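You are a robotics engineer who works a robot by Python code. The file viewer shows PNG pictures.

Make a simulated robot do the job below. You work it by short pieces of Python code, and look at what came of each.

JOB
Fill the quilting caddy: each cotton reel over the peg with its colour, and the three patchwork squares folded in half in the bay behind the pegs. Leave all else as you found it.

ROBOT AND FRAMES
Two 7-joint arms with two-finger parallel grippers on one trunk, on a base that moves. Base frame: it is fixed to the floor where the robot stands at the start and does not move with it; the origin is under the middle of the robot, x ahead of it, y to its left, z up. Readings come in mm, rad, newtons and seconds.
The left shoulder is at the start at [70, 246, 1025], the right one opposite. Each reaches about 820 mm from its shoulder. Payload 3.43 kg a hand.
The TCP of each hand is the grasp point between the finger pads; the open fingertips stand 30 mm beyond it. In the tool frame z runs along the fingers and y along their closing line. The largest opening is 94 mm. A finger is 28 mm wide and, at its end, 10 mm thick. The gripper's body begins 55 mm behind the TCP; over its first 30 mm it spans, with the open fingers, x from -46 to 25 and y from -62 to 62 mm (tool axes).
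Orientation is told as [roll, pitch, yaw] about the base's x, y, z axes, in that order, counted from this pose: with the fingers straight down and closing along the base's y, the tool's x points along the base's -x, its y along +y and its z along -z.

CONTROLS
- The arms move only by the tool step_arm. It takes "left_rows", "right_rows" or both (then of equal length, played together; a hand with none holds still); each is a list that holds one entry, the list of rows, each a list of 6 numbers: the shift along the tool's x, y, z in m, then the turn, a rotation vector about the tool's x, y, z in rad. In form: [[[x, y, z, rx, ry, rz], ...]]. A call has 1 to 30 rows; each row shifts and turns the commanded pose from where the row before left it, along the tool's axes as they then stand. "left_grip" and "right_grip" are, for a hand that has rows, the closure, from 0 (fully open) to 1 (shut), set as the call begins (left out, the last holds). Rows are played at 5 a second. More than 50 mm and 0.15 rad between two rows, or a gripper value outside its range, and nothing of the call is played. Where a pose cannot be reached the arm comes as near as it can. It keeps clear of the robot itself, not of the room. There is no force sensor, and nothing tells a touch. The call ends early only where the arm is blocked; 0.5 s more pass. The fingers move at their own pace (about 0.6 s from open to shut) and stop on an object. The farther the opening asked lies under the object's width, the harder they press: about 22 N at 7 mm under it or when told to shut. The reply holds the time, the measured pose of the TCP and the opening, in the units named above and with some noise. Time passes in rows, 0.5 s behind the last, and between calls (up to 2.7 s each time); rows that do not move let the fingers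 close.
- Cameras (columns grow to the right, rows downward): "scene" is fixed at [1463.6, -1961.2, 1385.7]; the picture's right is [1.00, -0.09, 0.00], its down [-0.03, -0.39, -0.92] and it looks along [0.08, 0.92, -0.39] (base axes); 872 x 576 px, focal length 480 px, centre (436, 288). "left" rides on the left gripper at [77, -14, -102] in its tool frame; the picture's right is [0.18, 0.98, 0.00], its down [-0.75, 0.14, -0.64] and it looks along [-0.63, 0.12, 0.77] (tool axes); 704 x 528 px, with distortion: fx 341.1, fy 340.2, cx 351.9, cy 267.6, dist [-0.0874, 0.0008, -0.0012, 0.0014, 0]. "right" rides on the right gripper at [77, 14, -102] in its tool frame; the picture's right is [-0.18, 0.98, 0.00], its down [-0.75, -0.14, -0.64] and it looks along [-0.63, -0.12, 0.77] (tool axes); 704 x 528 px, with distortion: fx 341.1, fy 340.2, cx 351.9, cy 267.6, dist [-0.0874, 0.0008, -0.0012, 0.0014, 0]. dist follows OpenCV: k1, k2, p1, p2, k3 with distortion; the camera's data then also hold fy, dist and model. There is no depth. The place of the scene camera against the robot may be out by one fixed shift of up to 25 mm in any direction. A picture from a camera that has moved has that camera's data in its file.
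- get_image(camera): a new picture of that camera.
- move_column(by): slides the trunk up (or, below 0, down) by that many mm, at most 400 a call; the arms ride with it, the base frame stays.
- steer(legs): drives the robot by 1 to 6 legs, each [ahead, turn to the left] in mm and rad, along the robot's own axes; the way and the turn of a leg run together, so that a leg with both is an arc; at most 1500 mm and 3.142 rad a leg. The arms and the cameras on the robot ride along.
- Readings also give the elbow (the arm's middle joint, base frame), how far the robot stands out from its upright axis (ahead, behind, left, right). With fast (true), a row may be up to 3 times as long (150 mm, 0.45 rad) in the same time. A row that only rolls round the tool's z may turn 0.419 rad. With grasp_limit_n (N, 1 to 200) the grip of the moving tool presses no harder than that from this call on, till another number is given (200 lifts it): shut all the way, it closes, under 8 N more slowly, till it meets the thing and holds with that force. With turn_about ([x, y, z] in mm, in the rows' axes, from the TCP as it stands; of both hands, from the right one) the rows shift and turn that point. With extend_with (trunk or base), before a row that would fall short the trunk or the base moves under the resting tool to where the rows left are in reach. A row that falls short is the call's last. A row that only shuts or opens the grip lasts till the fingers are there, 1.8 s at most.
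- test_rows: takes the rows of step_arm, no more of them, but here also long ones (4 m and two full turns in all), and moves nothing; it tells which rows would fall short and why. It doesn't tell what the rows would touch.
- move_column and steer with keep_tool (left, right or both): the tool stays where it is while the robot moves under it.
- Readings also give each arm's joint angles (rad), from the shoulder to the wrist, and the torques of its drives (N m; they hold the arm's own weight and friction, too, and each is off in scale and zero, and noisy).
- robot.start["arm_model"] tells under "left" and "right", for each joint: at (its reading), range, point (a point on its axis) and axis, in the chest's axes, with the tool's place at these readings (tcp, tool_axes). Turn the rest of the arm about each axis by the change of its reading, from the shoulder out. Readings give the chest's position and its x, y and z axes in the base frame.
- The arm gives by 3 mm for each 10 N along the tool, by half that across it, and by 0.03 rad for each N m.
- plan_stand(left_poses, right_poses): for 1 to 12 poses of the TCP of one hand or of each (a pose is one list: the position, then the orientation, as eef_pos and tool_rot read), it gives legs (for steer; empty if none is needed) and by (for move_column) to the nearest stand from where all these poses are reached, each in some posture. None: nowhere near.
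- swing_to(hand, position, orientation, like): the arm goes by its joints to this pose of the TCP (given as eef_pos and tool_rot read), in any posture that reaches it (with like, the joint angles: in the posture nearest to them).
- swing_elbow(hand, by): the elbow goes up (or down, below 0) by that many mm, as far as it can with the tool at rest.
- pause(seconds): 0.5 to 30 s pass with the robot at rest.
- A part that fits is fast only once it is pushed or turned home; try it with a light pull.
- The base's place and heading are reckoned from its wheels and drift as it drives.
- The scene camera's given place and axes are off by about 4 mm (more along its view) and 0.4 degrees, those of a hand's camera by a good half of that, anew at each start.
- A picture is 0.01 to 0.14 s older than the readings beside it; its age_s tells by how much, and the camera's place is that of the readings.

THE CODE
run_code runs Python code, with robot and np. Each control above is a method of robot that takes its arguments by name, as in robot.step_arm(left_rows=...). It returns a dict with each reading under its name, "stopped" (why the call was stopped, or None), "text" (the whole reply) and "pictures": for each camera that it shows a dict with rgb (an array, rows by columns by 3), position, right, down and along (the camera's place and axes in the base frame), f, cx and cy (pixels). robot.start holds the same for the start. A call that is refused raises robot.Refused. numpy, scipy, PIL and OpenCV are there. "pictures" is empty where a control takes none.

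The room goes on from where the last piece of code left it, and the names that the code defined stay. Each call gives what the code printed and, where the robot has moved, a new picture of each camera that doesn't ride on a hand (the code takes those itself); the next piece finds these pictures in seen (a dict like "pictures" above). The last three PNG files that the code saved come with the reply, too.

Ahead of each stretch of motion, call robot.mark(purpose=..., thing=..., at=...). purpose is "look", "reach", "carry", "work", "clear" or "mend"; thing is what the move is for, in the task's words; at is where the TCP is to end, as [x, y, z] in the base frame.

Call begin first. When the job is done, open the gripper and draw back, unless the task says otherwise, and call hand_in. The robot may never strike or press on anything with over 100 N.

Request:
begin()

```text
The code runs in /workdir/runs/start0.
time: 0.0
left_eef_pos: [565.7, 75.2, 899.8]
left_tool_rot: [0.001, 0.0, 0.0]
left_gripper_width: 93.9
left_joint angles: [2.407, -0.129, 0.356, 1.328, 0.192, -1.279, 0.784]
left_joint torques: [18.73, 2.43, 0.03, -8.12, -0.13, -0.08, 0.18]
left_elbow: [282.6, 199.4, 1217.1]
right_eef_pos: [427.8, -309.9, 982.6]
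right_tool_rot: [0.0, 0.0, 0.0]
right_gripper_width: 94.0
right_joint angles: [2.96, -0.305, -0.367, 1.988, 0.757, -1.319, -0.134]
right_joint torques: [9.01, 0.64, -2.35, -7.1, -0.08, 0.0, 0.01]
right_elbow: [146.9, -169.3, 1293.1]
trunk travel left (down, up): [-605.0, 235.0]
robot x, y, heading: [0.6, 0.5, -0.003]
stands out: [626.0, 272.0, 309.0, 373.0]
chest position: [0.4, -1.3, 1025.5]
chest axes: [[1.0, 0.0, -0.0001], [0.0, 1.0, 0.0001], [0.0001, -0.0001, 1.0]]
at 0 s; pictures: scene
```

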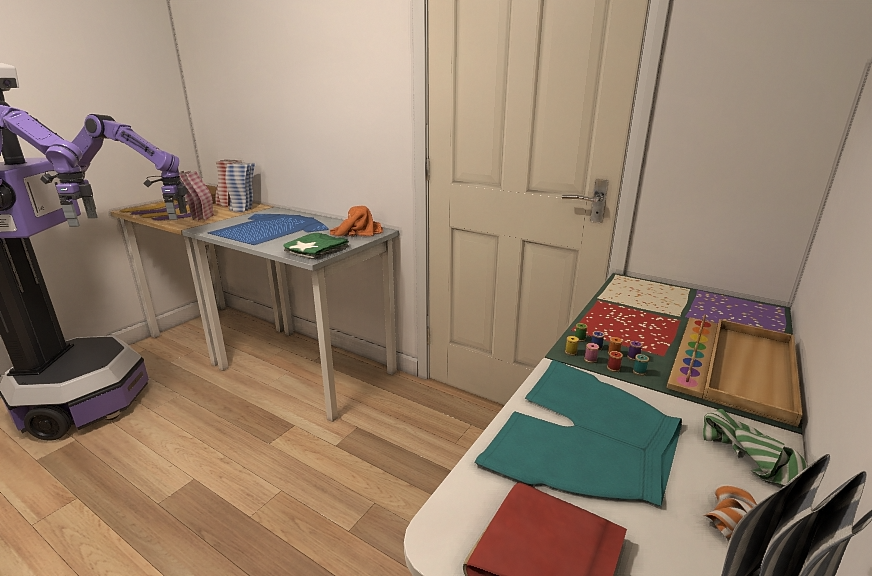

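```python
from PIL import Image
import cv2, json
print(robot.start.keys())
for k,v in robot.start.items():
    if k not in ('pictures','text'): print(k, v)
p=robot.start['pictures']['scene']
print({k:v for k,v in p.items() if k!='rgb'})
im=Image.fromarray(p['rgb'])
im.crop((530,250,830,450)).resize((1500,1000),Image.LANCZOS).save('crop.png')
for c in ('left','right'):
    r=robot.get_image(camera=c)
    q=r['pictures'][c]
    print({k:v for k,v in q.items() if k!='rgb'})
    Image.fromarray(q['rgb']).save(c+'.png')
```

```text
dict_keys(['stopped', 'text', 'time', 'left_eef_pos', 'left_tool_rot', 'left_gripper_width', 'left_joint angles', 'left_joint torques', 'left_elbow', 'right_eef_pos', 'right_tool_rot', 'right_gripper_width', 'right_joint angles', 'right_joint torques', 'right_elbow', 'trunk travel left (down, up)', 'robot x, y, heading', 'stands out', 'chest position', 'chest axes', 'pictures', 'arm_model'])
stopped None
time 0.0
left_eef_pos [565.7, 75.2, 899.8]
left_tool_rot [0.001, 0.0, 0.0]
left_gripper_width 93.9
left_joint angles [2.407, -0.129, 0.356, 1.328, 0.192, -1.279, 0.784]
left_joint torques [18.73, 2.43, 0.03, -8.12, -0.13, -0.08, 0.18]
left_elbow [282.6, 199.4, 1217.1]
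right_eef_pos [427.8, -309.9, 982.6]
right_tool_rot [0.0, 0.0, 0.0]
right_gripper_width 94.0
right_joint angles [2.96, -0.305, -0.367, 1.988, 0.757, -1.319, -0.134]
right_joint torques [9.01, 0.64, -2.35, -7.1, -0.08, 0.0, 0.01]
right_elbow [146.9, -169.3, 1293.1]
trunk travel left (down, up) [-605.0, 235.0]
robot x, y, heading [0.6, 0.5, -0.003]
stands out [626.0, 272.0, 309.0, 373.0]
chest position [0.4, -1.3, 1025.5]
chest axes [[1.0, 0.0, -0.0001], [0.0, 1.0, 0.0001], [0.0001, -0.0001, 1.0]]
arm_model {'left': {'at': [2.40663, -0.12985, 0.35605, 1.3275, 0.19286, -1.27933, 0.78365], 'range': [[-1.15192, 2.96706], [-0.40143, 2.56563], [-2.56563, 2.56563], [0.03491, 2.51327], [-2.86234, 2.86234], [-2.86234, 2.86234], [-3.00197, 3.00197]], 'point': [[69.9, 177.1, 0.1], [69.9, 246.3, 0.1], [127.6, 235.1, 64.0], [282.1, 198.6, 193.4], [382.7, 158.1, 169.5], [565.9, 74.7, 63.7], [566.0, 74.7, 8.7]], 'axis': [[0.0, -1.0, 0.0001], [-0.7419, 0.0, 0.6705], [-0.6649, 0.1295, -0.7357], [0.34, 0.9294, -0.1437], [-0.8057, 0.3667, 0.4652], [-0.6114, -0.6135, 0.4998], [-0.0006, -0.0001, 1.0]], 'slides': [False, False, False, False, False, False, False], 'tcp': [566.1, 74.7, -126.3], 'tool_axes': [[-1.0, -0.0001, -0.0006], [-0.0001, 1.0, 0.0001], [0.0006, 0.0001, -1.0]]}, 'right': {'at': [2.96008, -0.30526, -0.36687, 1.98741, 0.75835, -1.31912, -0.13404], 'range': [[-1.15192, 2.96706], [-0.40143, 2.56563], [-2.56563, 2.56563], [0.03491, 2.51327], [-2.86234, 2.86234], [-2.86234, 2.86234], [-3.00197, 3.00197]], 'point': [[69.9, -177.0, 0.1], [69.9, -246.2, 0.1], [84.8, -220.1, 81.6], [147.5, -169.3, 269.9], [247.7, -211.8, 247.8], [426.9, -310.6, 148.5], [426.9, -310.6, 93.5]], 'axis': [[0.0, -1.0, 0.0001], [0.9836, 0.0, -0.1804], [0.1721, 0.3006, 0.9381], [0.3022, 0.8903, -0.3407], [0.7878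, -0.4344, -0.4366], [-0.1155, -0.8583, -0.5001], [0.0003, -0.0002, -1.0]], 'slides': [False, False, False, False, False, False, False], 'tcp': [427.0, -310.6, -41.5], 'tool_axes': [[-1.0, -0.0001, -0.0003], [-0.0001, 1.0, -0.0002], [0.0003, -0.0002, -1.0]]}}
{'position': array([ 1463.6, -1961.2,  1385.7]), 'right': array([ 0.9963, -0.0856,  0.    ]), 'down': array([-0.0338, -0.3931, -0.9189]), 'along': array([ 0.0786,  0.9155, -0.3946]), 'f': 479.8, 'cx': 436.0, 'cy': 288.0, 'age_s': 0.099}
{'position': array([ 489. ,   60.9, 1000.4]), 'right': array([-1.849e-01,  9.828e-01, -1.000e-04]), 'down': array([0.7538, 0.1419, 0.6416]), 'along': array([ 0.6306,  0.1186, -0.7671]), 'f': 341.1, 'cx': 351.9, 'cy': 267.6, 'fy': 340.2, 'dist': array([-0.0874,  0.0008, -0.0012,  0.0014,  0.    ]), 'model': 'radial', 'age_s': 0.031}
{'position': array([ 348.4, -296.2, 1086.3]), 'right': array([ 1.834e-01,  9.830e-01, -4.000e-04]), 'down': array([ 0.7532, -0.1404,  0.6427]), 'along': array([ 0.6318, -0.1182, -0.7661]), 'f': 341.1, 'cx': 351.9, 'cy': 267.6, 'fy': 340.2, 'dist': array([-0.0874,  0.0008, -0.0012,  0.0014,  0.    ]), 'model': 'radial', 'age_s': 0.05}
at 0 s; pictures: crop.png, left.png, right.png
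```

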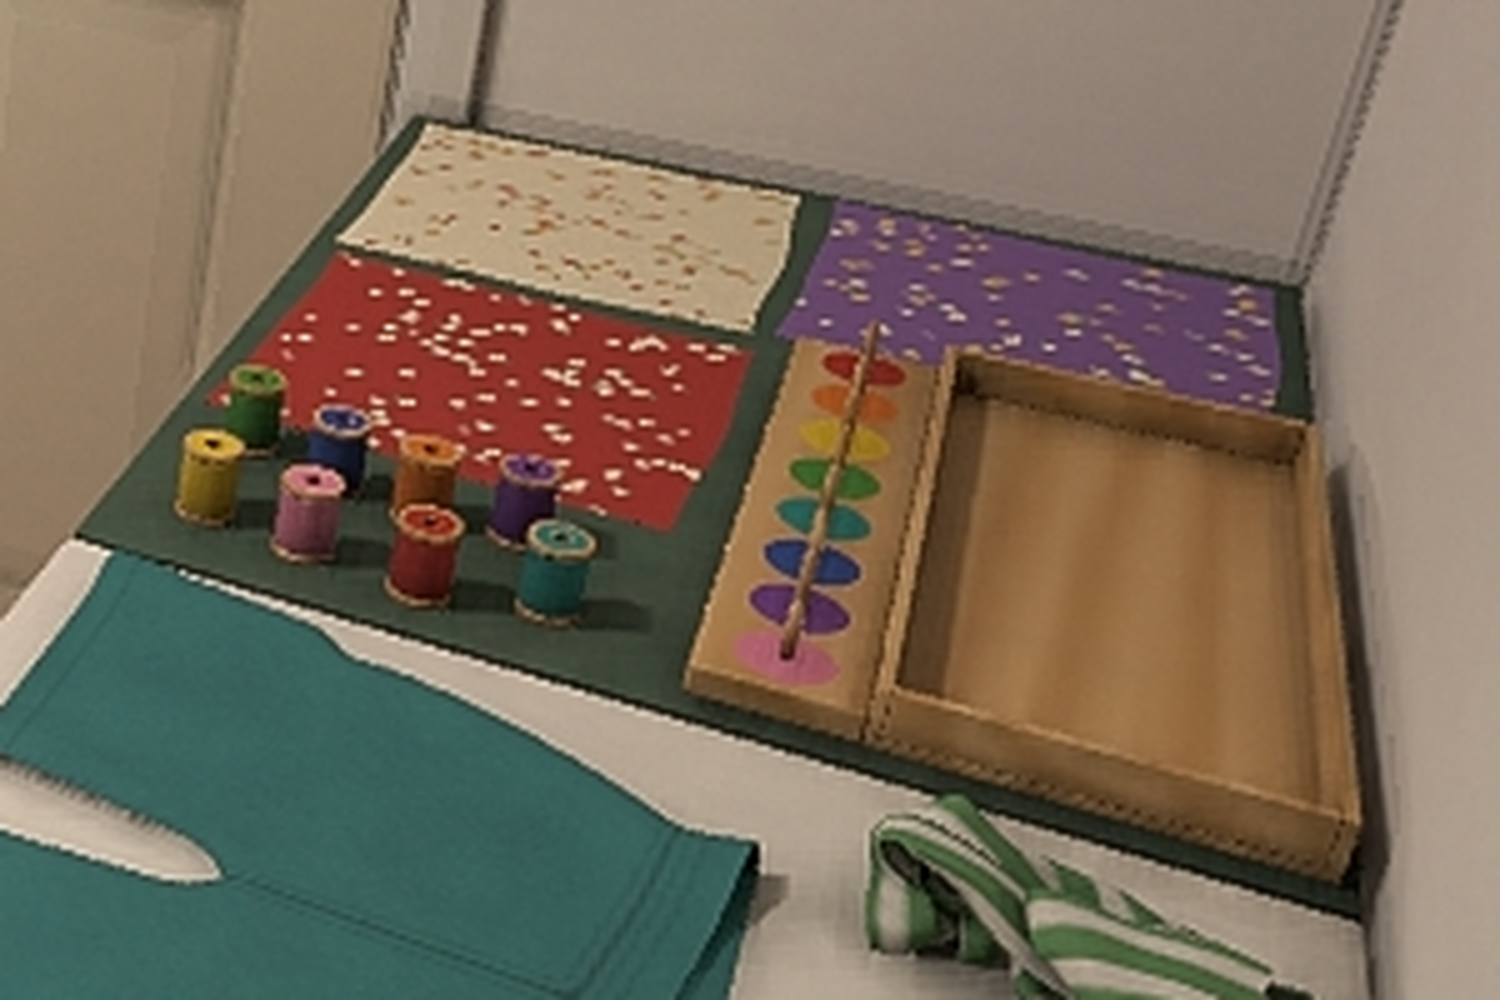

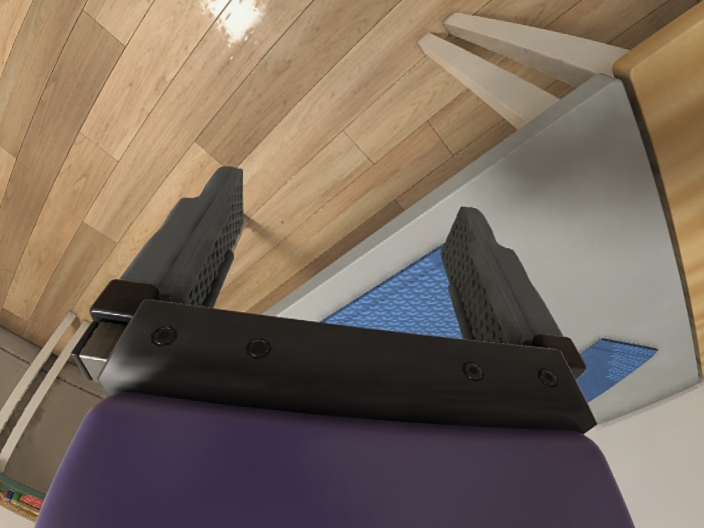

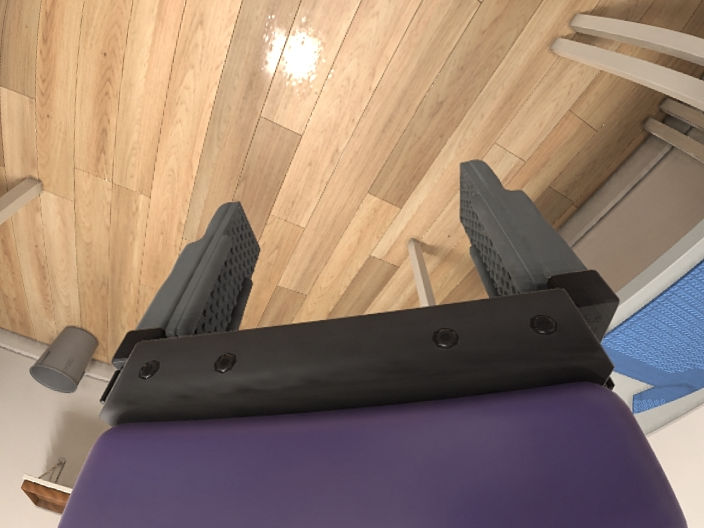

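```python
S0=robot.start['pictures']['scene']
def ray(cam,u,v):
    if 'dist' in cam and cam['dist'] is not None:
        K=np.array([[cam['f'],0,cam['cx']],[0,cam.get('fy',cam['f']),cam['cy']],[0,0,1]])
        xy=cv2.undistortPointsIter(np.array([[[u,v]]],float),K,np.array(cam['dist'],float),None,None,(cv2.TERM_CRITERIA_COUNT|cv2.TERM_CRITERIA_EPS,50,1e-9))[0,0]
    else:
        xy=np.array([(u-cam['cx'])/cam['f'],(v-cam['cy'])/cam['f']])
    d=np.array(cam['along'])+xy[0]*np.array(cam['right'])+xy[1]*np.array(cam['down'])
    return np.array(cam['position'],float),d/np.linalg.norm(d)
def onz(cam,u,v,z):
    o,d=ray(cam,u,v); return o+d*(z-o[2])/d[2]
def proj(cam,P):
    P=np.atleast_2d(np.array(P,float))-np.array(cam['position'])
    x=P@np.array(cam['right']);y=P@np.array(cam['down']);z=P@np.array(cam['along'])
    x=x/z;y=y/z
    if 'dist' in cam and cam['dist'] is not None:
        k1,k2,p1,p2,k3=cam['dist'];r2=x*x+y*y
        f=1+k1*r2+k2*r2*r2+k3*r2**3
        x,y=x*f+2*p1*x*y+p2*(r2+2*x*x),y*f+p1*(r2+2*y*y)+2*p2*x*y
    return np.stack([cam['f']*x+cam['cx'],cam.get('fy',cam['f'])*y+cam['cy']],1)
np.set_printoptions(precision=1,suppress=True,linewidth=150)
for n,(u,v) in dict(leg1=(332,420),leg2=(392,374),leg3=(222,369),leg4=(155,336),wall1=(420,377),wall2=(500,403),wall3=(240,310),door=(430,379)).items():
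    print(n,onz(S0,u,v,0))
for z in (700,750,800,850):
    print(z,[onz(S0,u,v,z)[:2] for u,v in [(545,358),(613,273),(790,307),(803,433),(405,540),(313,266),(399,231)]])
im.crop((0,100,436,460)).resize((1308,1080),Image.LANCZOS).save('crop.png')
Image.fromarray(cv2.resize(np.array(Image.open('left.png'))[300:528,0:150],None,fx=5,fy=5,interpolation=cv2.INTER_CUBIC)).save('c2.png')
```

```text
leg1 [1149.7 -193.4    0. ]
leg2 [1417.   151.9    0. ]
leg3 [527.2 275.5   0. ]
leg4 [ 16. 677.  -0.]
wall1 [1559.5  112.1    0. ]
wall2 [1922. -136.    0.]
wall3 [416.7 997.3   0. ]
door [1609.1   89.8    0. ]
700 [array([1852.7, -873.4]), array([2301.7, -281.6]), array([2756. , -629.9]), array([ 2310.6, -1215.4]), array([ 1460.8, -1402.6]), array([1122.6, -102.4]), array([1477.5,  366.1])]
750 [array([1824.3, -952.7]), array([2240.6, -404. ]), array([2661.8, -727. ]), array([ 2248.8, -1269.8]), array([ 1461. , -1443.4]), array([1147.5, -237.9]), array([1476.5,  196.4])]
800 [array([ 1796., -1032.]), array([2179.5, -526.5]), array([2567.5, -824. ]), array([ 2187.1, -1324.2]), array([ 1461.2, -1484.1]), array([1172.4, -373.5]), array([1475.5,   26.7])]
850 [array([ 1767.6, -1111.3]), array([2118.4, -649. ]), array([2473.3, -921.1]), array([ 2125.3, -1378.5]), array([ 1461.4, -1524.8]), array([1197.2, -509. ]), array([1474.5, -143. ])]
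at 0 s; pictures: crop.png, c2.png
```

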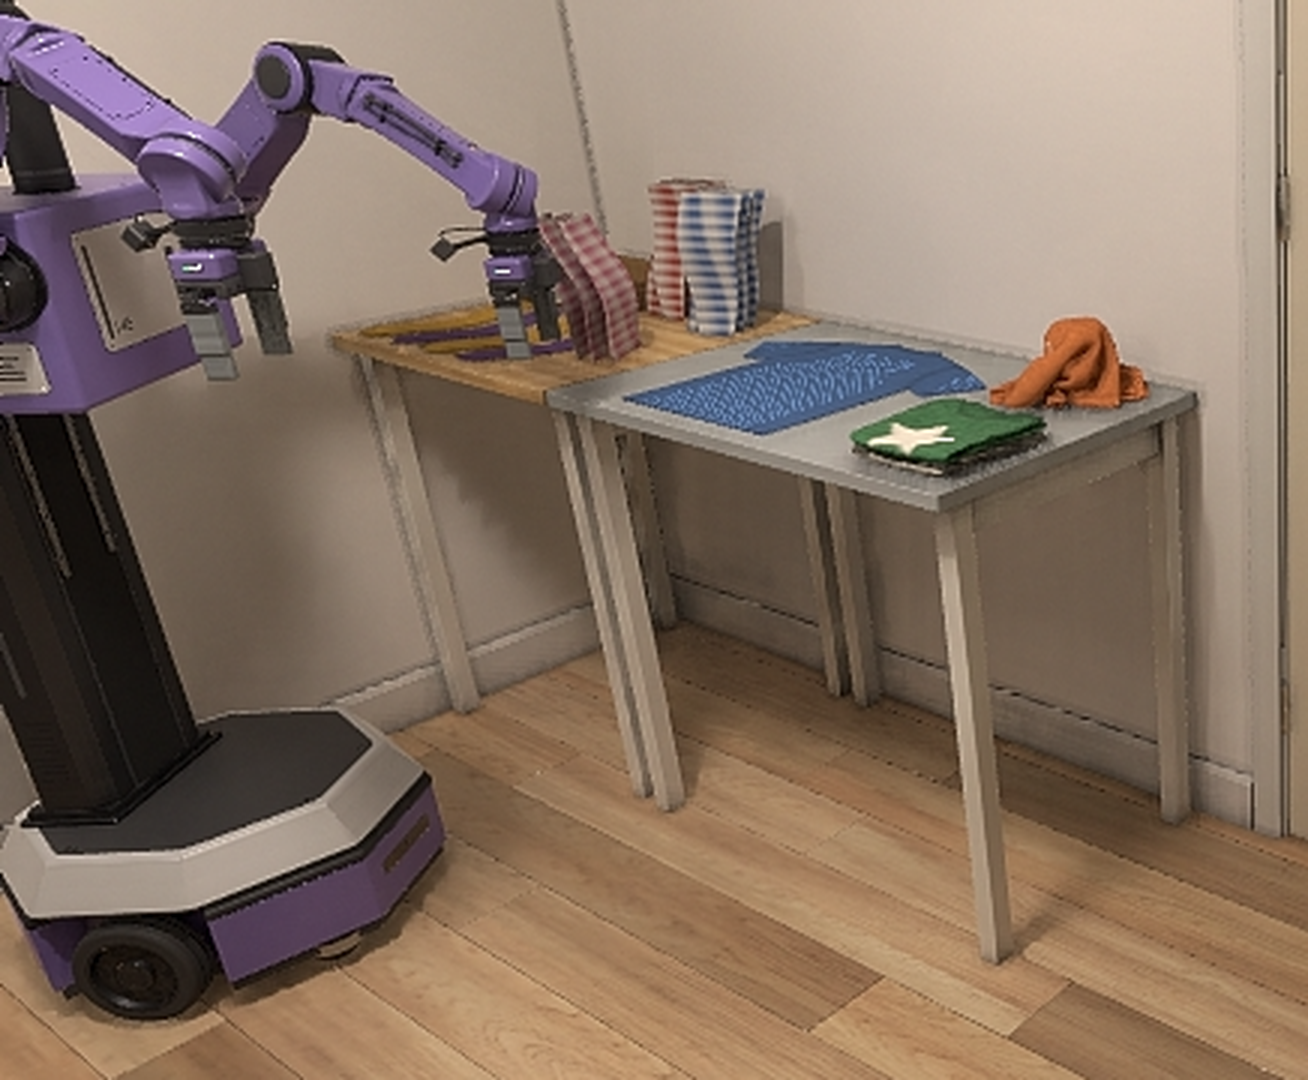

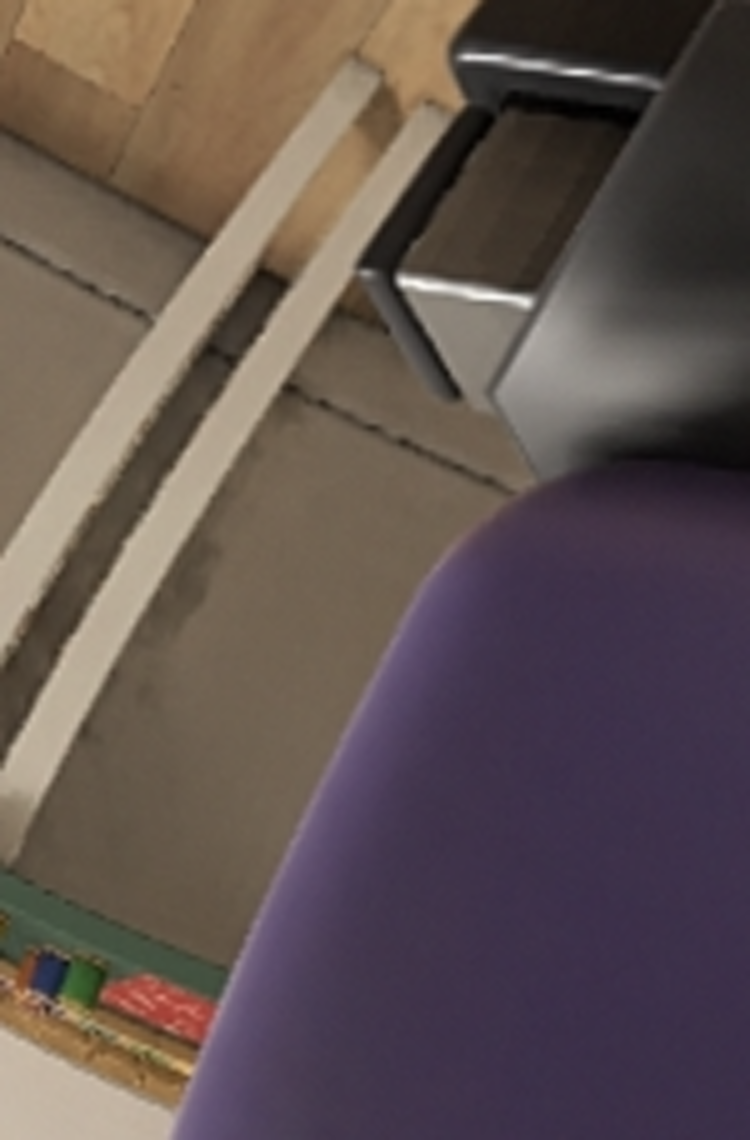

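```python
L0=robot.get_image(camera='left')['pictures']['left']
R0=robot.get_image(camera='right')['pictures']['right']
def tri(obs):
    A=np.zeros((3,3));b=np.zeros(3)
    for cam,u,v in obs:
        o,d=ray(cam,u,v);M=np.eye(3)-np.outer(d,d);A+=M;b+=M@o
    P=np.linalg.solve(A,b)
    return P,[proj(c,P)[0]-[u,v] for c,u,v in obs]
print(tri([(L0,17,496.5),(S0,581,332)]))
print(tri([(L0,9.5,494.5),(S0,597.5,340)]))
TH=np.radians(-37.1)
ex=np.array([np.cos(TH),np.sin(TH),0]);ey=np.array([-np.sin(TH),np.cos(TH),0])
def toroom(P): P=np.array(P);return np.array([P@ex,P@ey,P[2]])
for z in (740,750,760):
    print(z,[toroom(onz(S0,u,v,z))[:2] for u,v in [(545,358),(613,273),(790,307),(803,433),(405,540),(313,266),(399,231)]])
for n,(u,v) in dict(leg1=(332,420),leg2=(392,374),leg3=(222,369),leg4=(155,336),wall1=(420,377),wall2=(500,403),wall3=(240,310),door=(430,379)).items():
    print(n,toroom(onz(S0,u,v,0)))
print('L legs',[toroom(onz(L0,u,v,0)) for u,v in [(72,313),(86,321),(428,36),(452,17)]])
print('R legs',[toroom(onz(R0,u,v,0)) for u,v in [(38,184),(413,241),(557,45),(80,332)]])
def topview(cam,z,x0,x1,y0,y1,s=1.0,ex=ex,ey=ey):
    xs=np.arange(x1,x0,-1/s);ys=np.arange(y1,y0,-1/s)
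    X,Y=np.meshgrid(xs,ys,indexing='ij')
    P=X[...,None]*ex+Y[...,None]*ey+np.array([0,0,z])
    uv=proj(cam,P.reshape(-1,3)).reshape(len(xs),len(ys),2).astype(np.float32)
    dep=(P-np.array(cam['position']))@np.array(cam['along'])
    rr=np.linalg.norm(P-np.array(cam['position']),axis=2)
    uv[(dep/rr)<0.5]=-10
    return cv2.remap(cam['rgb'],uv[...,0],uv[...,1],cv2.INTER_CUBIC)
Image.fromarray(topview(S0,750,1950,2650,200,1100,1.5)).save('crop.png')
```

```text
(array([1941.3, -878. ,  776.8]), [array([0. , 0.3]), array([-0.2,  0.4])])
(array([1965.8, -927. ,  777.4]), [array([0.1, 0.7]), array([-0.4,  1. ])])
740 [array([2024.7,  356.7]), array([2025.8, 1056.2]), array([2564.8, 1052.6]), array([2562.9,  359.9]), array([2031. , -263.4]), array([1038.4,  521. ]), array([1038.8, 1074.5])]
750 [array([2029.7,  340.6]), array([2030.8, 1029.3]), array([2561.5, 1025.8]), array([2559.6,  343.8]), array([2036. , -269.9]), array([1058.8,  502.4]), array([1059.1, 1047.3])]
760 [array([2034.8,  324.5]), array([2035.8, 1002.4]), array([2558.2,  998.9]), array([2556.3,  327.6]), array([2040.9, -276.4]), array([1079.1,  483.8]), array([1079.4, 1020.1])]
leg1 [1033.7  539.2    0. ]
leg2 [1038.5  975.9    0. ]
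leg3 [254.3 537.7   0. ]
leg4 [-395.7  549.6   -0. ]
wall1 [1176.2 1030.1    0. ]
wall2 [1615.  1050.9    0. ]
wall3 [-269.2 1046.8    0. ]
door [1229.2 1042.2    0. ]
L legs [array([2078.4,  286.4,    0. ]), array([2080.5,  357.4,    0. ]), array([264.2, 528.7,   0. ]), array([194.3, 532.8,   0. ])]
R legs [array([1434.6, -859.9,    0. ]), array([1043.7,  533.5,    0. ]), array([278.8, 530.8,   0. ]), array([2339.1, -730.8,    0. ])]
at 0 s; pictures: crop.png
```

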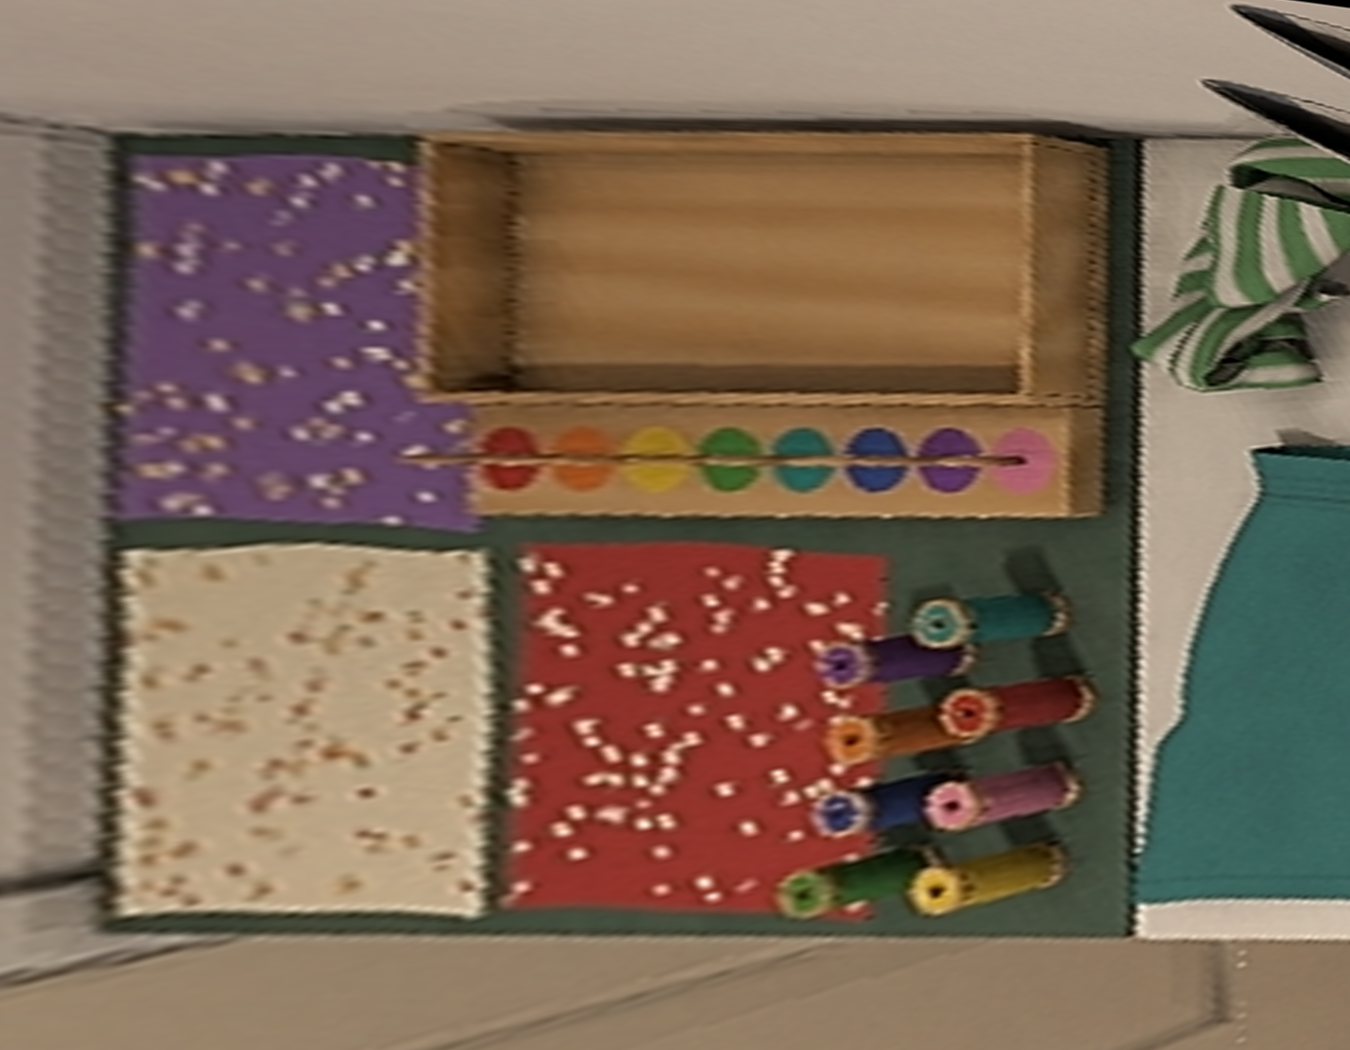

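```python
def crop(cam,x0,y0,x1,y1,s,name='crop.png',grid=0):
    a=cam['rgb'][y0:y1,x0:x1]
    a=cv2.resize(a,None,fx=s,fy=s,interpolation=cv2.INTER_CUBIC)
    if grid:
        a=a.copy()
        for x in range((x0//grid+1)*grid,x1,grid):
            X=int((x-x0+.5)*s);cv2.line(a,(X,0),(X,8),(255,255,0),1);cv2.putText(a,str(x),(X-12,22),0,0.4,(255,255,0),1)
        for y in range((y0//grid+1)*grid,y1,grid):
            Y=int((y-y0+.5)*s);cv2.line(a,(0,Y),(8,Y),(255,255,0),1);cv2.putText(a,str(y),(10,Y+4),0,0.4,(255,255,0),1)
    Image.fromarray(a).save(name)
def avg(camera,n=6):
    ps=[robot.get_image(camera=camera)['pictures'][camera] for _ in range(n)]
    q=dict(ps[-1]);q['rgb']=np.clip(np.mean([p['rgb'].astype(float) for p in ps],0)+.5,0,255).astype(np.uint8)
    for k in ('position','right','down','along'): q[k]=np.mean([p[k] for p in ps],0)
    return q
S1=avg('scene',8)
a=S1['rgb'].copy()
big=cv2.resize(a[0:460,0:260],None,fx=3,fy=3,interpolation=cv2.INTER_CUBIC)
def dl(P,Q,c):
    uv=(proj(S1,[P,Q])+.5)*3;cv2.line(big,tuple(uv[0].astype(int)),tuple(uv[1].astype(int)),c,1)
for z,c in ((50,(255,255,0)),):
    for x in range(-300,401,100): dl([x,-300,z],[x,300,z],c)
    for y in range(-300,301,100): dl([-300,y,z],[400,y,z],c)
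Image.fromarray(big).save('c2.png')
crop(S1,660,300,810,440,9,grid=10)
print('wheel contact',onz(S1,48,439,0))
for z in (30,50,70): print(z,[onz(S1,u,v,z) for u,v in [(77,427),(127,406),(148,384)]])
def onY(cam,u,v,Y):
    o,d=ray(cam,u,v);return toroom(o+d*(Y-o@ey)/(d@ey))
def onX(cam,u,v,X):
    o,d=ray(cam,u,v);return toroom(o+d*(X-o@ex)/(d@ex))
print('handle plate',onY(S1,600,200,1045),'lever',onY(S1,563,197,990),onY(S1,597,198,990))
print('wall corner',[onY(S1,u,v,1050) for u,v in [(790,302),(830,185),(868,62)]])
```

```text
wheel contact [ -31.4 -216.4    0. ]
30 [array([  75.4, -185.2,   30. ]), array([215.5, -52. ,  30. ]), array([230.4, 120.5,  30. ])]
50 [array([  95.9, -211.4,   50. ]), array([233.9, -80.2,  50. ]), array([248.6,  89.8,  50. ])]
70 [array([ 116.4, -237.6,   70. ]), array([ 252.3, -108.4,   70. ]), array([266.8,  59.1,  70. ])]
handle plate [1946.5 1045.  1003.4] lever [1830.5  990.  1010.7] [1948.5  990.  1021.2]
wall corner [array([2560.6, 1050. ,  757.2]), array([2566. , 1050. , 1120.2]), array([2562.6, 1050. , 1432.5])]
at 0 s; pictures: c2.png, crop.png
```

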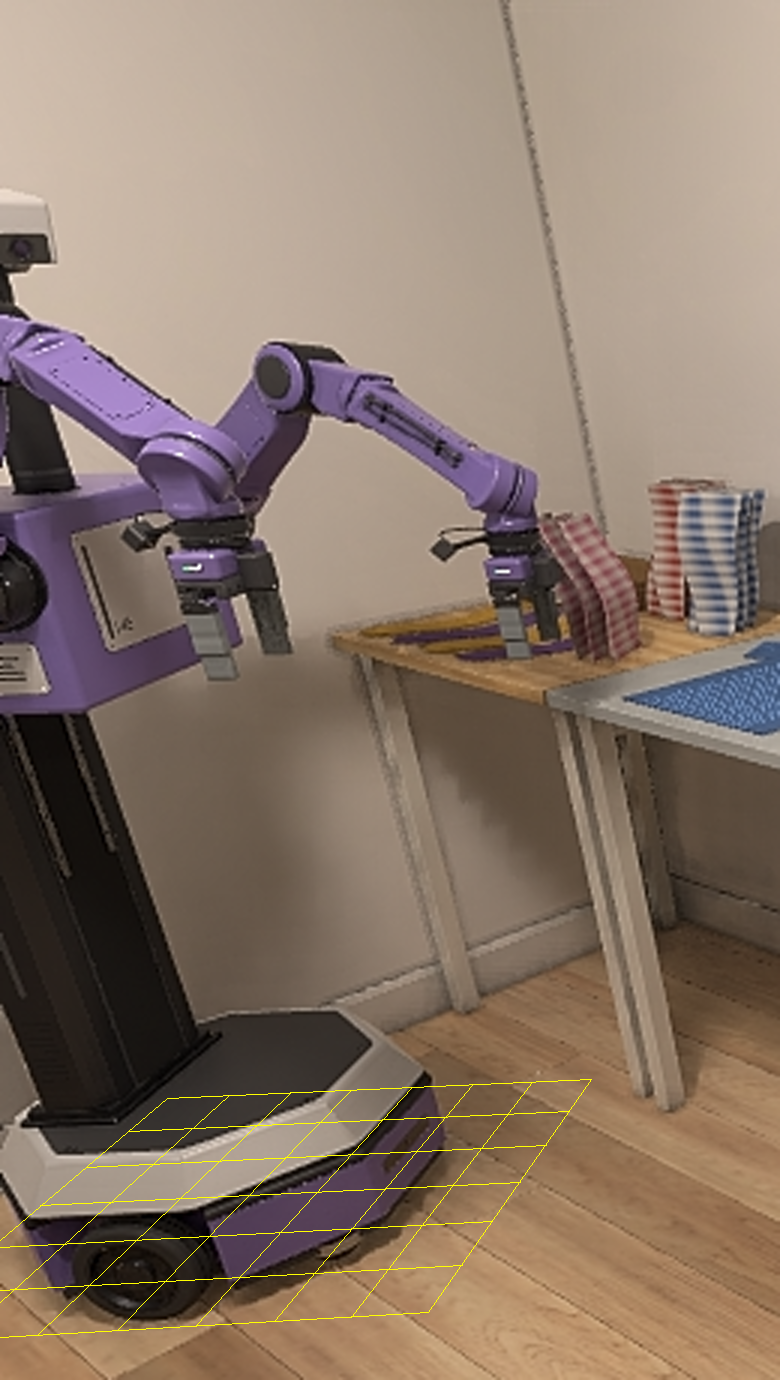

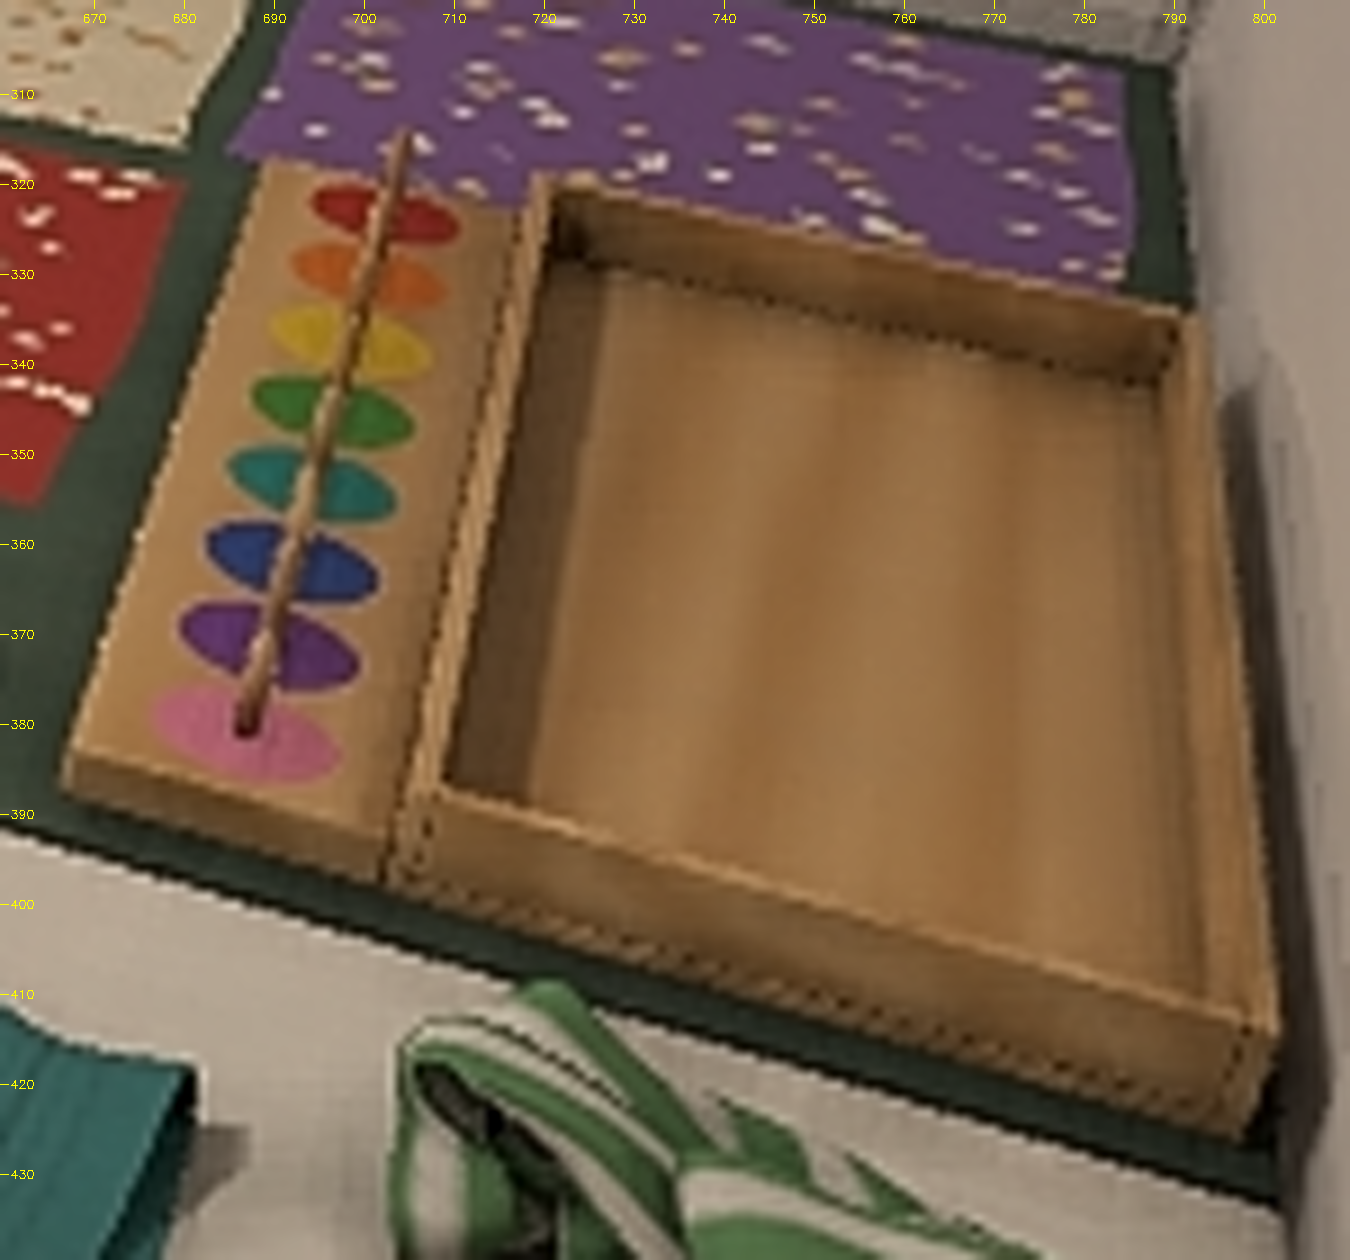

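```python
from scipy.spatial.transform import Rotation as Rot
from scipy.optimize import least_squares
AM=robot.start['arm_model']
R_REF=np.diag([-1.,1,-1])
def rpy2R(rpy): return Rot.from_euler('xyz',rpy).as_matrix()@R_REF
def R2rpy(R): return Rot.from_matrix(R@R_REF.T).as_euler('xyz')
def fk(h,q,full=False):
    m=AM[h];R=np.eye(3);t=np.zeros(3);pts=[]
    for i in range(7):
        a=np.array(m['axis'][i]);a=a/np.linalg.norm(a);p=np.array(m['point'][i])
        pts.append(R@p+t)
        Ri=Rot.from_rotvec(a*(q[i]-m['at'][i])).as_matrix()
        t=R@(p-Ri@p)+t;R=R@Ri
    P=R@np.array(m['tcp'])+t;Rt=R@np.array(m['tool_axes']).T
    return (P,Rt,np.array(pts)) if full else (P,Rt)
def ik(h,P,R,q0,w=0.3):
    rg=np.array(AM[h]['range']);q0=np.clip(q0,rg[:,0]+.03,rg[:,1]-.03)
    def f(q):
        p,r=fk(h,q);return np.r_[p-P,200*Rot.from_matrix(r@R.T).as_rotvec(),w*(q-q0)]
    s=least_squares(f,q0,bounds=(rg[:,0]+.02,rg[:,1]-.02),max_nfev=60)
    return s.x,np.linalg.norm(s.fun[:6])
np.set_printoptions(precision=2,suppress=True,linewidth=170)
for h in ('left','right'):
    q=np.array(AM[h]['at']);print(h,fk(h,q,True)[2])
    best=0
    for q4 in np.linspace(0.035,2.5,26):
        qq=q.copy();qq[3]=q4;pts=fk(h,qq,True)[2];print(round(q4,2),round(np.linalg.norm(pts[5]-pts[1])),end=' | ')
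    print()
def onplane(cam,u,v,n,c):
    o,d=ray(cam,u,v);n=np.array(n,float);return o+d*(c-o@n)/(d@n)
for y in (-150,-177): print('chest corners',[onplane(S1,u,v,[0,1,0],y) for u,v in [(23,236),(0,172),(8,170)]])
for y in (-60,-80): print('column',[onplane(S1,u,v,[0,1,0],y) for u,v in [(37,374),(9,370)]])
print('col far',onplane(S1,66,346,[0,1,0],80),'chest far',onplane(S1,80,213,[0,1,0],170))
```

```text
left [[ 69.9 177.1   0.1]
 [ 69.9 246.3   0.1]
 [127.6 235.1  64. ]
 [282.1 198.6 193.4]
 [382.7 158.1 169.5]
 [565.9  74.7  63.7]
 [566.   74.7   8.7]]
0.04 625 | 0.13 626 | 0.23 627 | 0.33 625 | 0.43 622 | 0.53 618 | 0.63 612 | 0.73 605 | 0.82 596 | 0.92 585 | 1.02 574 | 1.12 561 | 1.22 546 | 1.32 530 | 1.42 513 | 1.51 495 | 1.61 476 | 1.71 455 | 1.81 433 | 1.91 411 | 2.01 387 | 2.11 363 | 2.2 337 | 2.3 311 | 2.4 284 | 2.5 257 | 
right [[  69.9 -177.     0.1]
 [  69.9 -246.2    0.1]
 [  84.8 -220.1   81.6]
 [ 147.5 -169.3  269.9]
 [ 247.7 -211.8  247.8]
 [ 426.9 -310.6  148.5]
 [ 426.9 -310.6   93.5]]
0.04 625 | 0.13 627 | 0.23 627 | 0.33 625 | 0.43 622 | 0.53 618 | 0.63 612 | 0.73 605 | 0.82 596 | 0.92 586 | 1.02 574 | 1.12 561 | 1.22 546 | 1.32 531 | 1.42 514 | 1.51 495 | 1.61 476 | 1.71 455 | 1.81 434 | 1.91 411 | 2.01 387 | 2.11 363 | 2.2 337 | 2.3 311 | 2.4 284 | 2.5 257 | 
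chest corners [array([ 102.59, -150.  ,  867.84]), array([ 101.31, -150.  , 1098.72]), array([ 129.45, -150.  , 1105.15])]
chest corners [array([ 122.88, -177.  ,  875.56]), array([ 121.62, -177.  , 1103.  ]), array([ 149.34, -177.  , 1109.33])]
column [array([-105.08,  -60.  ,  225.12]), array([-210.03,  -60.  ,  251.26])]
column [array([-88.58, -80.  , 237.33]), array([-192.43,  -80.  ,  263.2 ])]
col far [-52.64  80.   280.56] chest far [121.24 170.   871.65]
at 0 s; pictures: none, as the robot has not moved
```

```python
def simlegs(s,legs,n=25):
    x,y,t=s;out=[]
    for d,a in legs:
        for i in range(n):
            x+=d/n*np.cos(t+a/n/2);y+=d/n*np.sin(t+a/n/2);t+=a/n;out.append((x,y,t))
    return np.array(out)
def rp(s,p): return np.c_[s[:,0]+p[0]*np.cos(s[:,2])-p[1]*np.sin(s[:,2]),s[:,1]+p[0]*np.sin(s[:,2])+p[1]*np.cos(s[:,2])]
goal=np.array([1840,630,np.radians(7)])
def mk(v): return [[320,-0.62],[v[0],0],[v[1],v[2]],[v[3],v[4]]]
def res(v):
    e=simlegs((0,0,-TH),mk(v))[-1]
    return [e[0]-goal[0],e[1]-goal[1],1000*(e[2]-goal[2]),0.2*(v[3]-520),0.2*(v[1]-620)]
s=least_squares(res,[500,600,.6,500,-.5]).x;legs=mk(s);print(np.round(legs,3).tolist())
tr=simlegs((0,0,-TH),legs)
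print('end',tr[-1],'max heading',np.degrees(tr[30:,2].max()))
print('leg clearance',np.min(np.hypot(tr[:,0]-1060,tr[:,1]-502)),np.min(np.hypot(tr[:,0]-254,tr[:,1]-520)))
for nm,p in dict(lhand=(600,140),lsh=(70,309),lelb=(283,250),basefl=(130,230)).items():
    w=rp(tr,p);i=w[:,1].argmax();print(nm,w[i],'handle dist',np.min(np.hypot(np.maximum(0,np.abs(w[:,0]-1890)-65),w[:,1]-980)))
def Rtool(yaw,tx=0,ty=0):
    # room frame: yaw about z, then lean: tx>0 fingers point to +X, ty>0 fingers point to +Y
    return (Rot.from_euler('x',ty,degrees=True)*Rot.from_euler('y',-tx,degrees=True)*Rot.from_euler('z',yaw,degrees=True)).as_matrix()@R_REF
def chk(h,P,R,st,zc=1025,q0=None):
    Rz=Rot.from_euler('z',st[2]).as_matrix();o=np.array([st[0],st[1],zc])
    q,e=ik(h,Rz.T@(np.array(P)-o),Rz.T@R,np.array(AM[h]['at']) if q0 is None else q0)
    pts=fk(h,q,True)[2]@Rz.T+o
    return q,round(e,1),pts[3].round()
for nm,h,P,R in [('reel near','right',[2065,410,810],Rtool(60)),('reel near','right',[2065,480,810],Rtool(0)),('peg red','right',[2345,735,820],Rtool(-60)),('peg red','right',[2345,735,820],Rtool(60)),('peg pink','right',[2345,390,820],Rtool(60)),
  ('red L','left',[2165,730,780],Rtool(90)),('red R','right',[2165,545,780],Rtool(90)),('red L','left',[2165,730,780],Rtool(-90)),('red R','right',[2165,545,780],Rtool(-90)),
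  ('cream L','left',[2165,975,780],Rtool(90)),('cream R','right',[2165,810,780],Rtool(90)),
  ('pur L','left',[2422,975,780],Rtool(90)),('pur R','right',[2422,810,780],Rtool(90)),('pur R','right',[2422,800,780],Rtool(90,0,20)),
  ('bay L','left',[2500,660,900],Rtool(90,20)),('bay R','right',[2500,480,900],Rtool(90,20))]:
    print(nm,*chk(h,P,R,goal))
```

```text
[[320.0, -0.62], [559.242, 0.0], [620.0, 0.859], [520.0, -0.764]]
end [1840.    630.      0.12] max heading 50.77436308394115
leg clearance 315.54643925272205 417.3357769183927
lhand [1912.39  970.96] handle dist 9.035603734561391
lsh [1871.82  945.23] handle dist 34.77238510447046
lelb [1912.9  927.1] handle dist 52.90108787865165
basefl [1912.89  874.25] handle dist 105.74925406758871
reel near [ 2.77  0.54  0.1   2.49 -0.53 -0.96  0.02] 94.0 [2075.  262. 1247.]
reel near [ 2.68  0.19  0.52  2.49 -0.41 -0.82  1.35] 75.7 [2094.  371. 1271.]
peg red [ 2.32 -0.38  0.45  1.32  0.18 -1.1   2.11] 0.0 [2135.  539. 1184.]
peg red [ 2.32 -0.38  0.45  1.32  0.18 -1.1   0.01] 0.0 [2135.  539. 1184.]
peg pink [ 2.58 -0.02 -0.17  1.93  0.38 -0.78 -0.99] 0.0 [2117.  418. 1255.]
red L [ 2.79 -0.38  0.53  2.24  0.43 -0.49  1.93] 0.0 [2008.  776. 1263.]
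red R [ 2.78 -0.19  0.43  2.43  0.15 -0.36 -0.94] 0.0 [2054.  477. 1280.]
red L [ 2.43  0.13  0.7   2.24 -0.8  -0.73 -0.1 ] 0.0 [2081.  925. 1230.]
red R [ 2.87 -0.38  0.41  2.43  0.76 -0.43  1.7 ] 0.0 [2021.  524. 1273.]
cream L [ 2.67 -0.05 -0.21  2.32  0.5  -0.45  1.04] 0.0 [2037.  893. 1269.]
cream R [ 2.27 -0.38  0.93  1.61 -0.43 -0.97  0.21] 0.0 [2133.  549. 1178.]
pur L [ 2.1  -0.01 -0.09  1.17  0.39 -1.09  1.65] 0.0 [2142.  916. 1146.]
pur R [ 1.47 -0.38  1.57  0.38 -1.1  -1.75 -0.14] 11.2 [2177.  560.  998.]
pur R [ 1.93 -0.38  0.34  0.84  0.4  -1.03 -0.79] 0.0 [2181.  542. 1091.]
bay L [ 2.11 -0.38  0.39  0.77 -0.01 -1.17  2.4 ] 0.0 [2133.  795. 1137.]
bay R [ 2.46 -0.12 -0.05  1.46  0.3  -0.77 -1.26] 0.0 [2137.  452. 1231.]
at 0 s; pictures: none, as the robot has not moved
```

```python
goal=np.array([1770,625,np.radians(6)])
def mk(v): return [[340,-0.60],[v[0],0],[v[1],v[2]],[v[3],v[4]]]
def res(v):
    e=simlegs((0,0,-TH),mk(v))[-1]
    return [e[0]-goal[0],e[1]-goal[1],1000*(e[2]-goal[2]),0.2*(v[3]-600),0.2*(v[1]-480)]
s=least_squares(res,[500,600,.6,500,-.5]).x;legs=mk(s);print(np.round(legs,3).tolist())
tr=simlegs((0,0,-TH),legs)
print('end',tr[-1],'max heading',np.degrees(tr[30:,2].max()),tr[74])
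print('leg clearance',np.min(np.hypot(tr[:,0]-1060,tr[:,1]-502)),np.min(np.hypot(tr[:,0]-254,tr[:,1]-520)))
for nm,p in dict(lhand=(600,140),lsh=(70,309),lelb=(283,250),basefl=(130,230)).items():
    w=rp(tr,p);i=w[:,1].argmax();print(nm,w[i])
reelpx=dict(green=(581,326),yellow=(572,338.5),blue=(597.5,334),pink=(592,346),orange=(615.5,339.5),red=(615.5,354),purple=(635.5,343.5),teal=(642,357.5))
for k,(u,v) in reelpx.items(): print(k,toroom(onz(S1,u,v,794)))
for zc in (1150,1200):
  for nm,h,P,R in [('reel near','right',[2072,400,805],Rtool(30)),('reel near up','right',[2090,400,850],Rtool(30)),('reel near','right',[2072,480,805],Rtool(30)),('peg red','right',[2345,735,815],Rtool(90)),('peg pink','right',[2345,390,815],Rtool(90))]:
    print(zc,nm,*chk(h,P,R,goal,zc))
```

```text
[[340.0, -0.6], [523.677, 0.0], [480.0, 0.835], [600.0, -0.777]]
end [1770.   625.     0.1] max heading 50.53947416334173 [1254.75  347.92    0.88]
leg clearance 248.3314948249278 409.2743773385602
lhand [1862.51  948.86]
lsh [1807.32  939.62]
lelb [1861.26  917.64]
basefl [1843.83  867.6 ]
green [2075.44  473.41  794.  ]
yellow [2076.31  394.63  794.  ]
blue [2124.14  452.38  794.  ]
pink [2129.22  383.94  794.  ]
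orange [2169.94  447.56  794.  ]
red [2186.77  375.92  794.  ]
purple [2216.44  453.23  794.  ]
teal [2242.98  392.75  794.  ]
1150 reel near [ 2.34  0.05 -0.03  2.49  0.08  0.18 -0.64] 0.0 [2094.  395. 1330.]
1150 reel near up [ 2.54  0.04 -0.04  2.49 -0.19 -0.07 -0.25] 6.0 [2055.  394. 1371.]
1150 reel near [ 2.36 -0.19  0.23  2.44  0.29  0.11 -0.47] 0.0 [2078.  471. 1331.]
1150 peg red [ 1.66 -0.38  0.43  0.66 -0.12 -1.24 -0.46] 0.0 [2117.  534. 1147.]
1150 peg pink [ 2.08  0.08 -0.06  1.48  0.2  -0.69 -1.4 ] 0.0 [2133.  391. 1265.]
1200 reel near [ 2.12  0.06 -0.02  2.37 -0.01  0.29 -0.61] 0.0 [2127.  397. 1326.]
1200 reel near up [ 2.32  0.05 -0.03  2.43  0.11  0.13 -0.65] 0.0 [2097.  395. 1376.]
1200 reel near [ 2.14 -0.21  0.19  2.32  0.18  0.23 -0.44] 0.0 [2110.  478. 1329.]
1200 peg red [ 1.4  -0.38  0.6   0.39 -0.38 -1.32 -0.45] 0.0 [2106.  537. 1133.]
1200 peg pink [ 1.94  0.08 -0.05  1.39  0.2  -0.63 -1.43] 0.0 [2146.  393. 1276.]
at 0 s; pictures: none, as the robot has not moved
```

```python
goal=np.array([1750,645,np.radians(4)])
def mk(v): return [[300,-0.66],[v[0],0],[v[1],v[2]],[v[3],v[4]]]
def res(v):
    e=simlegs((0,0,-TH),mk(v))[-1]
    return [e[0]-goal[0],e[1]-goal[1],1000*(e[2]-goal[2]),0.2*(v[3]-600),0.2*(v[1]-400)]
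s=least_squares(res,[500,600,.6,500,-.5]).x;legs=mk(s);print(np.round(legs,3).tolist())
tr=simlegs((0,0,-TH),legs)
print('end',tr[-1],'max heading',np.degrees(tr[30:,2].max()),tr[74])
print('leg clearance',np.min(np.hypot(tr[:,0]-1045,tr[:,1]-530)),np.min(np.hypot(tr[:,0]-254,tr[:,1]-520)))
for nm,p in dict(lhand=(600,140),lhand2=(626,75),lsh=(70,309),lelb=(283,250),basefl=(130,230)).items():
    w=rp(tr,p);i=w[:,1].argmax();print(nm,w[i])
def frm(P): P=np.array(P,float);return P[0]*ex+P[1]*ey+np.array([0,0,P[2]])
def show(r):
    for k in ('stopped','time','left_eef_pos','left_tool_rot','left_gripper_width','left_elbow','right_eef_pos','right_tool_rot','right_gripper_width','right_elbow','robot x, y, heading','chest position','stands out'):
        print(k,r.get(k),end='; ')
    print()
```

```text
[[300.0, -0.66], [716.416, 0.0], [400.0, 1.257], [600.0, -1.174]]
end [1750.    645.      0.07] max heading 71.2884167666415 [1301.7   299.21    1.24]
leg clearance 328.6236651441623 428.2586234170995
lhand [1800.88 1020.45]
lhand2 [1783.07  992.74]
lsh [1798.27  958.13]
lelb [1789.2   947.16]
basefl [1793.1   887.53]
at 0 s; pictures: none, as the robot has not moved
```

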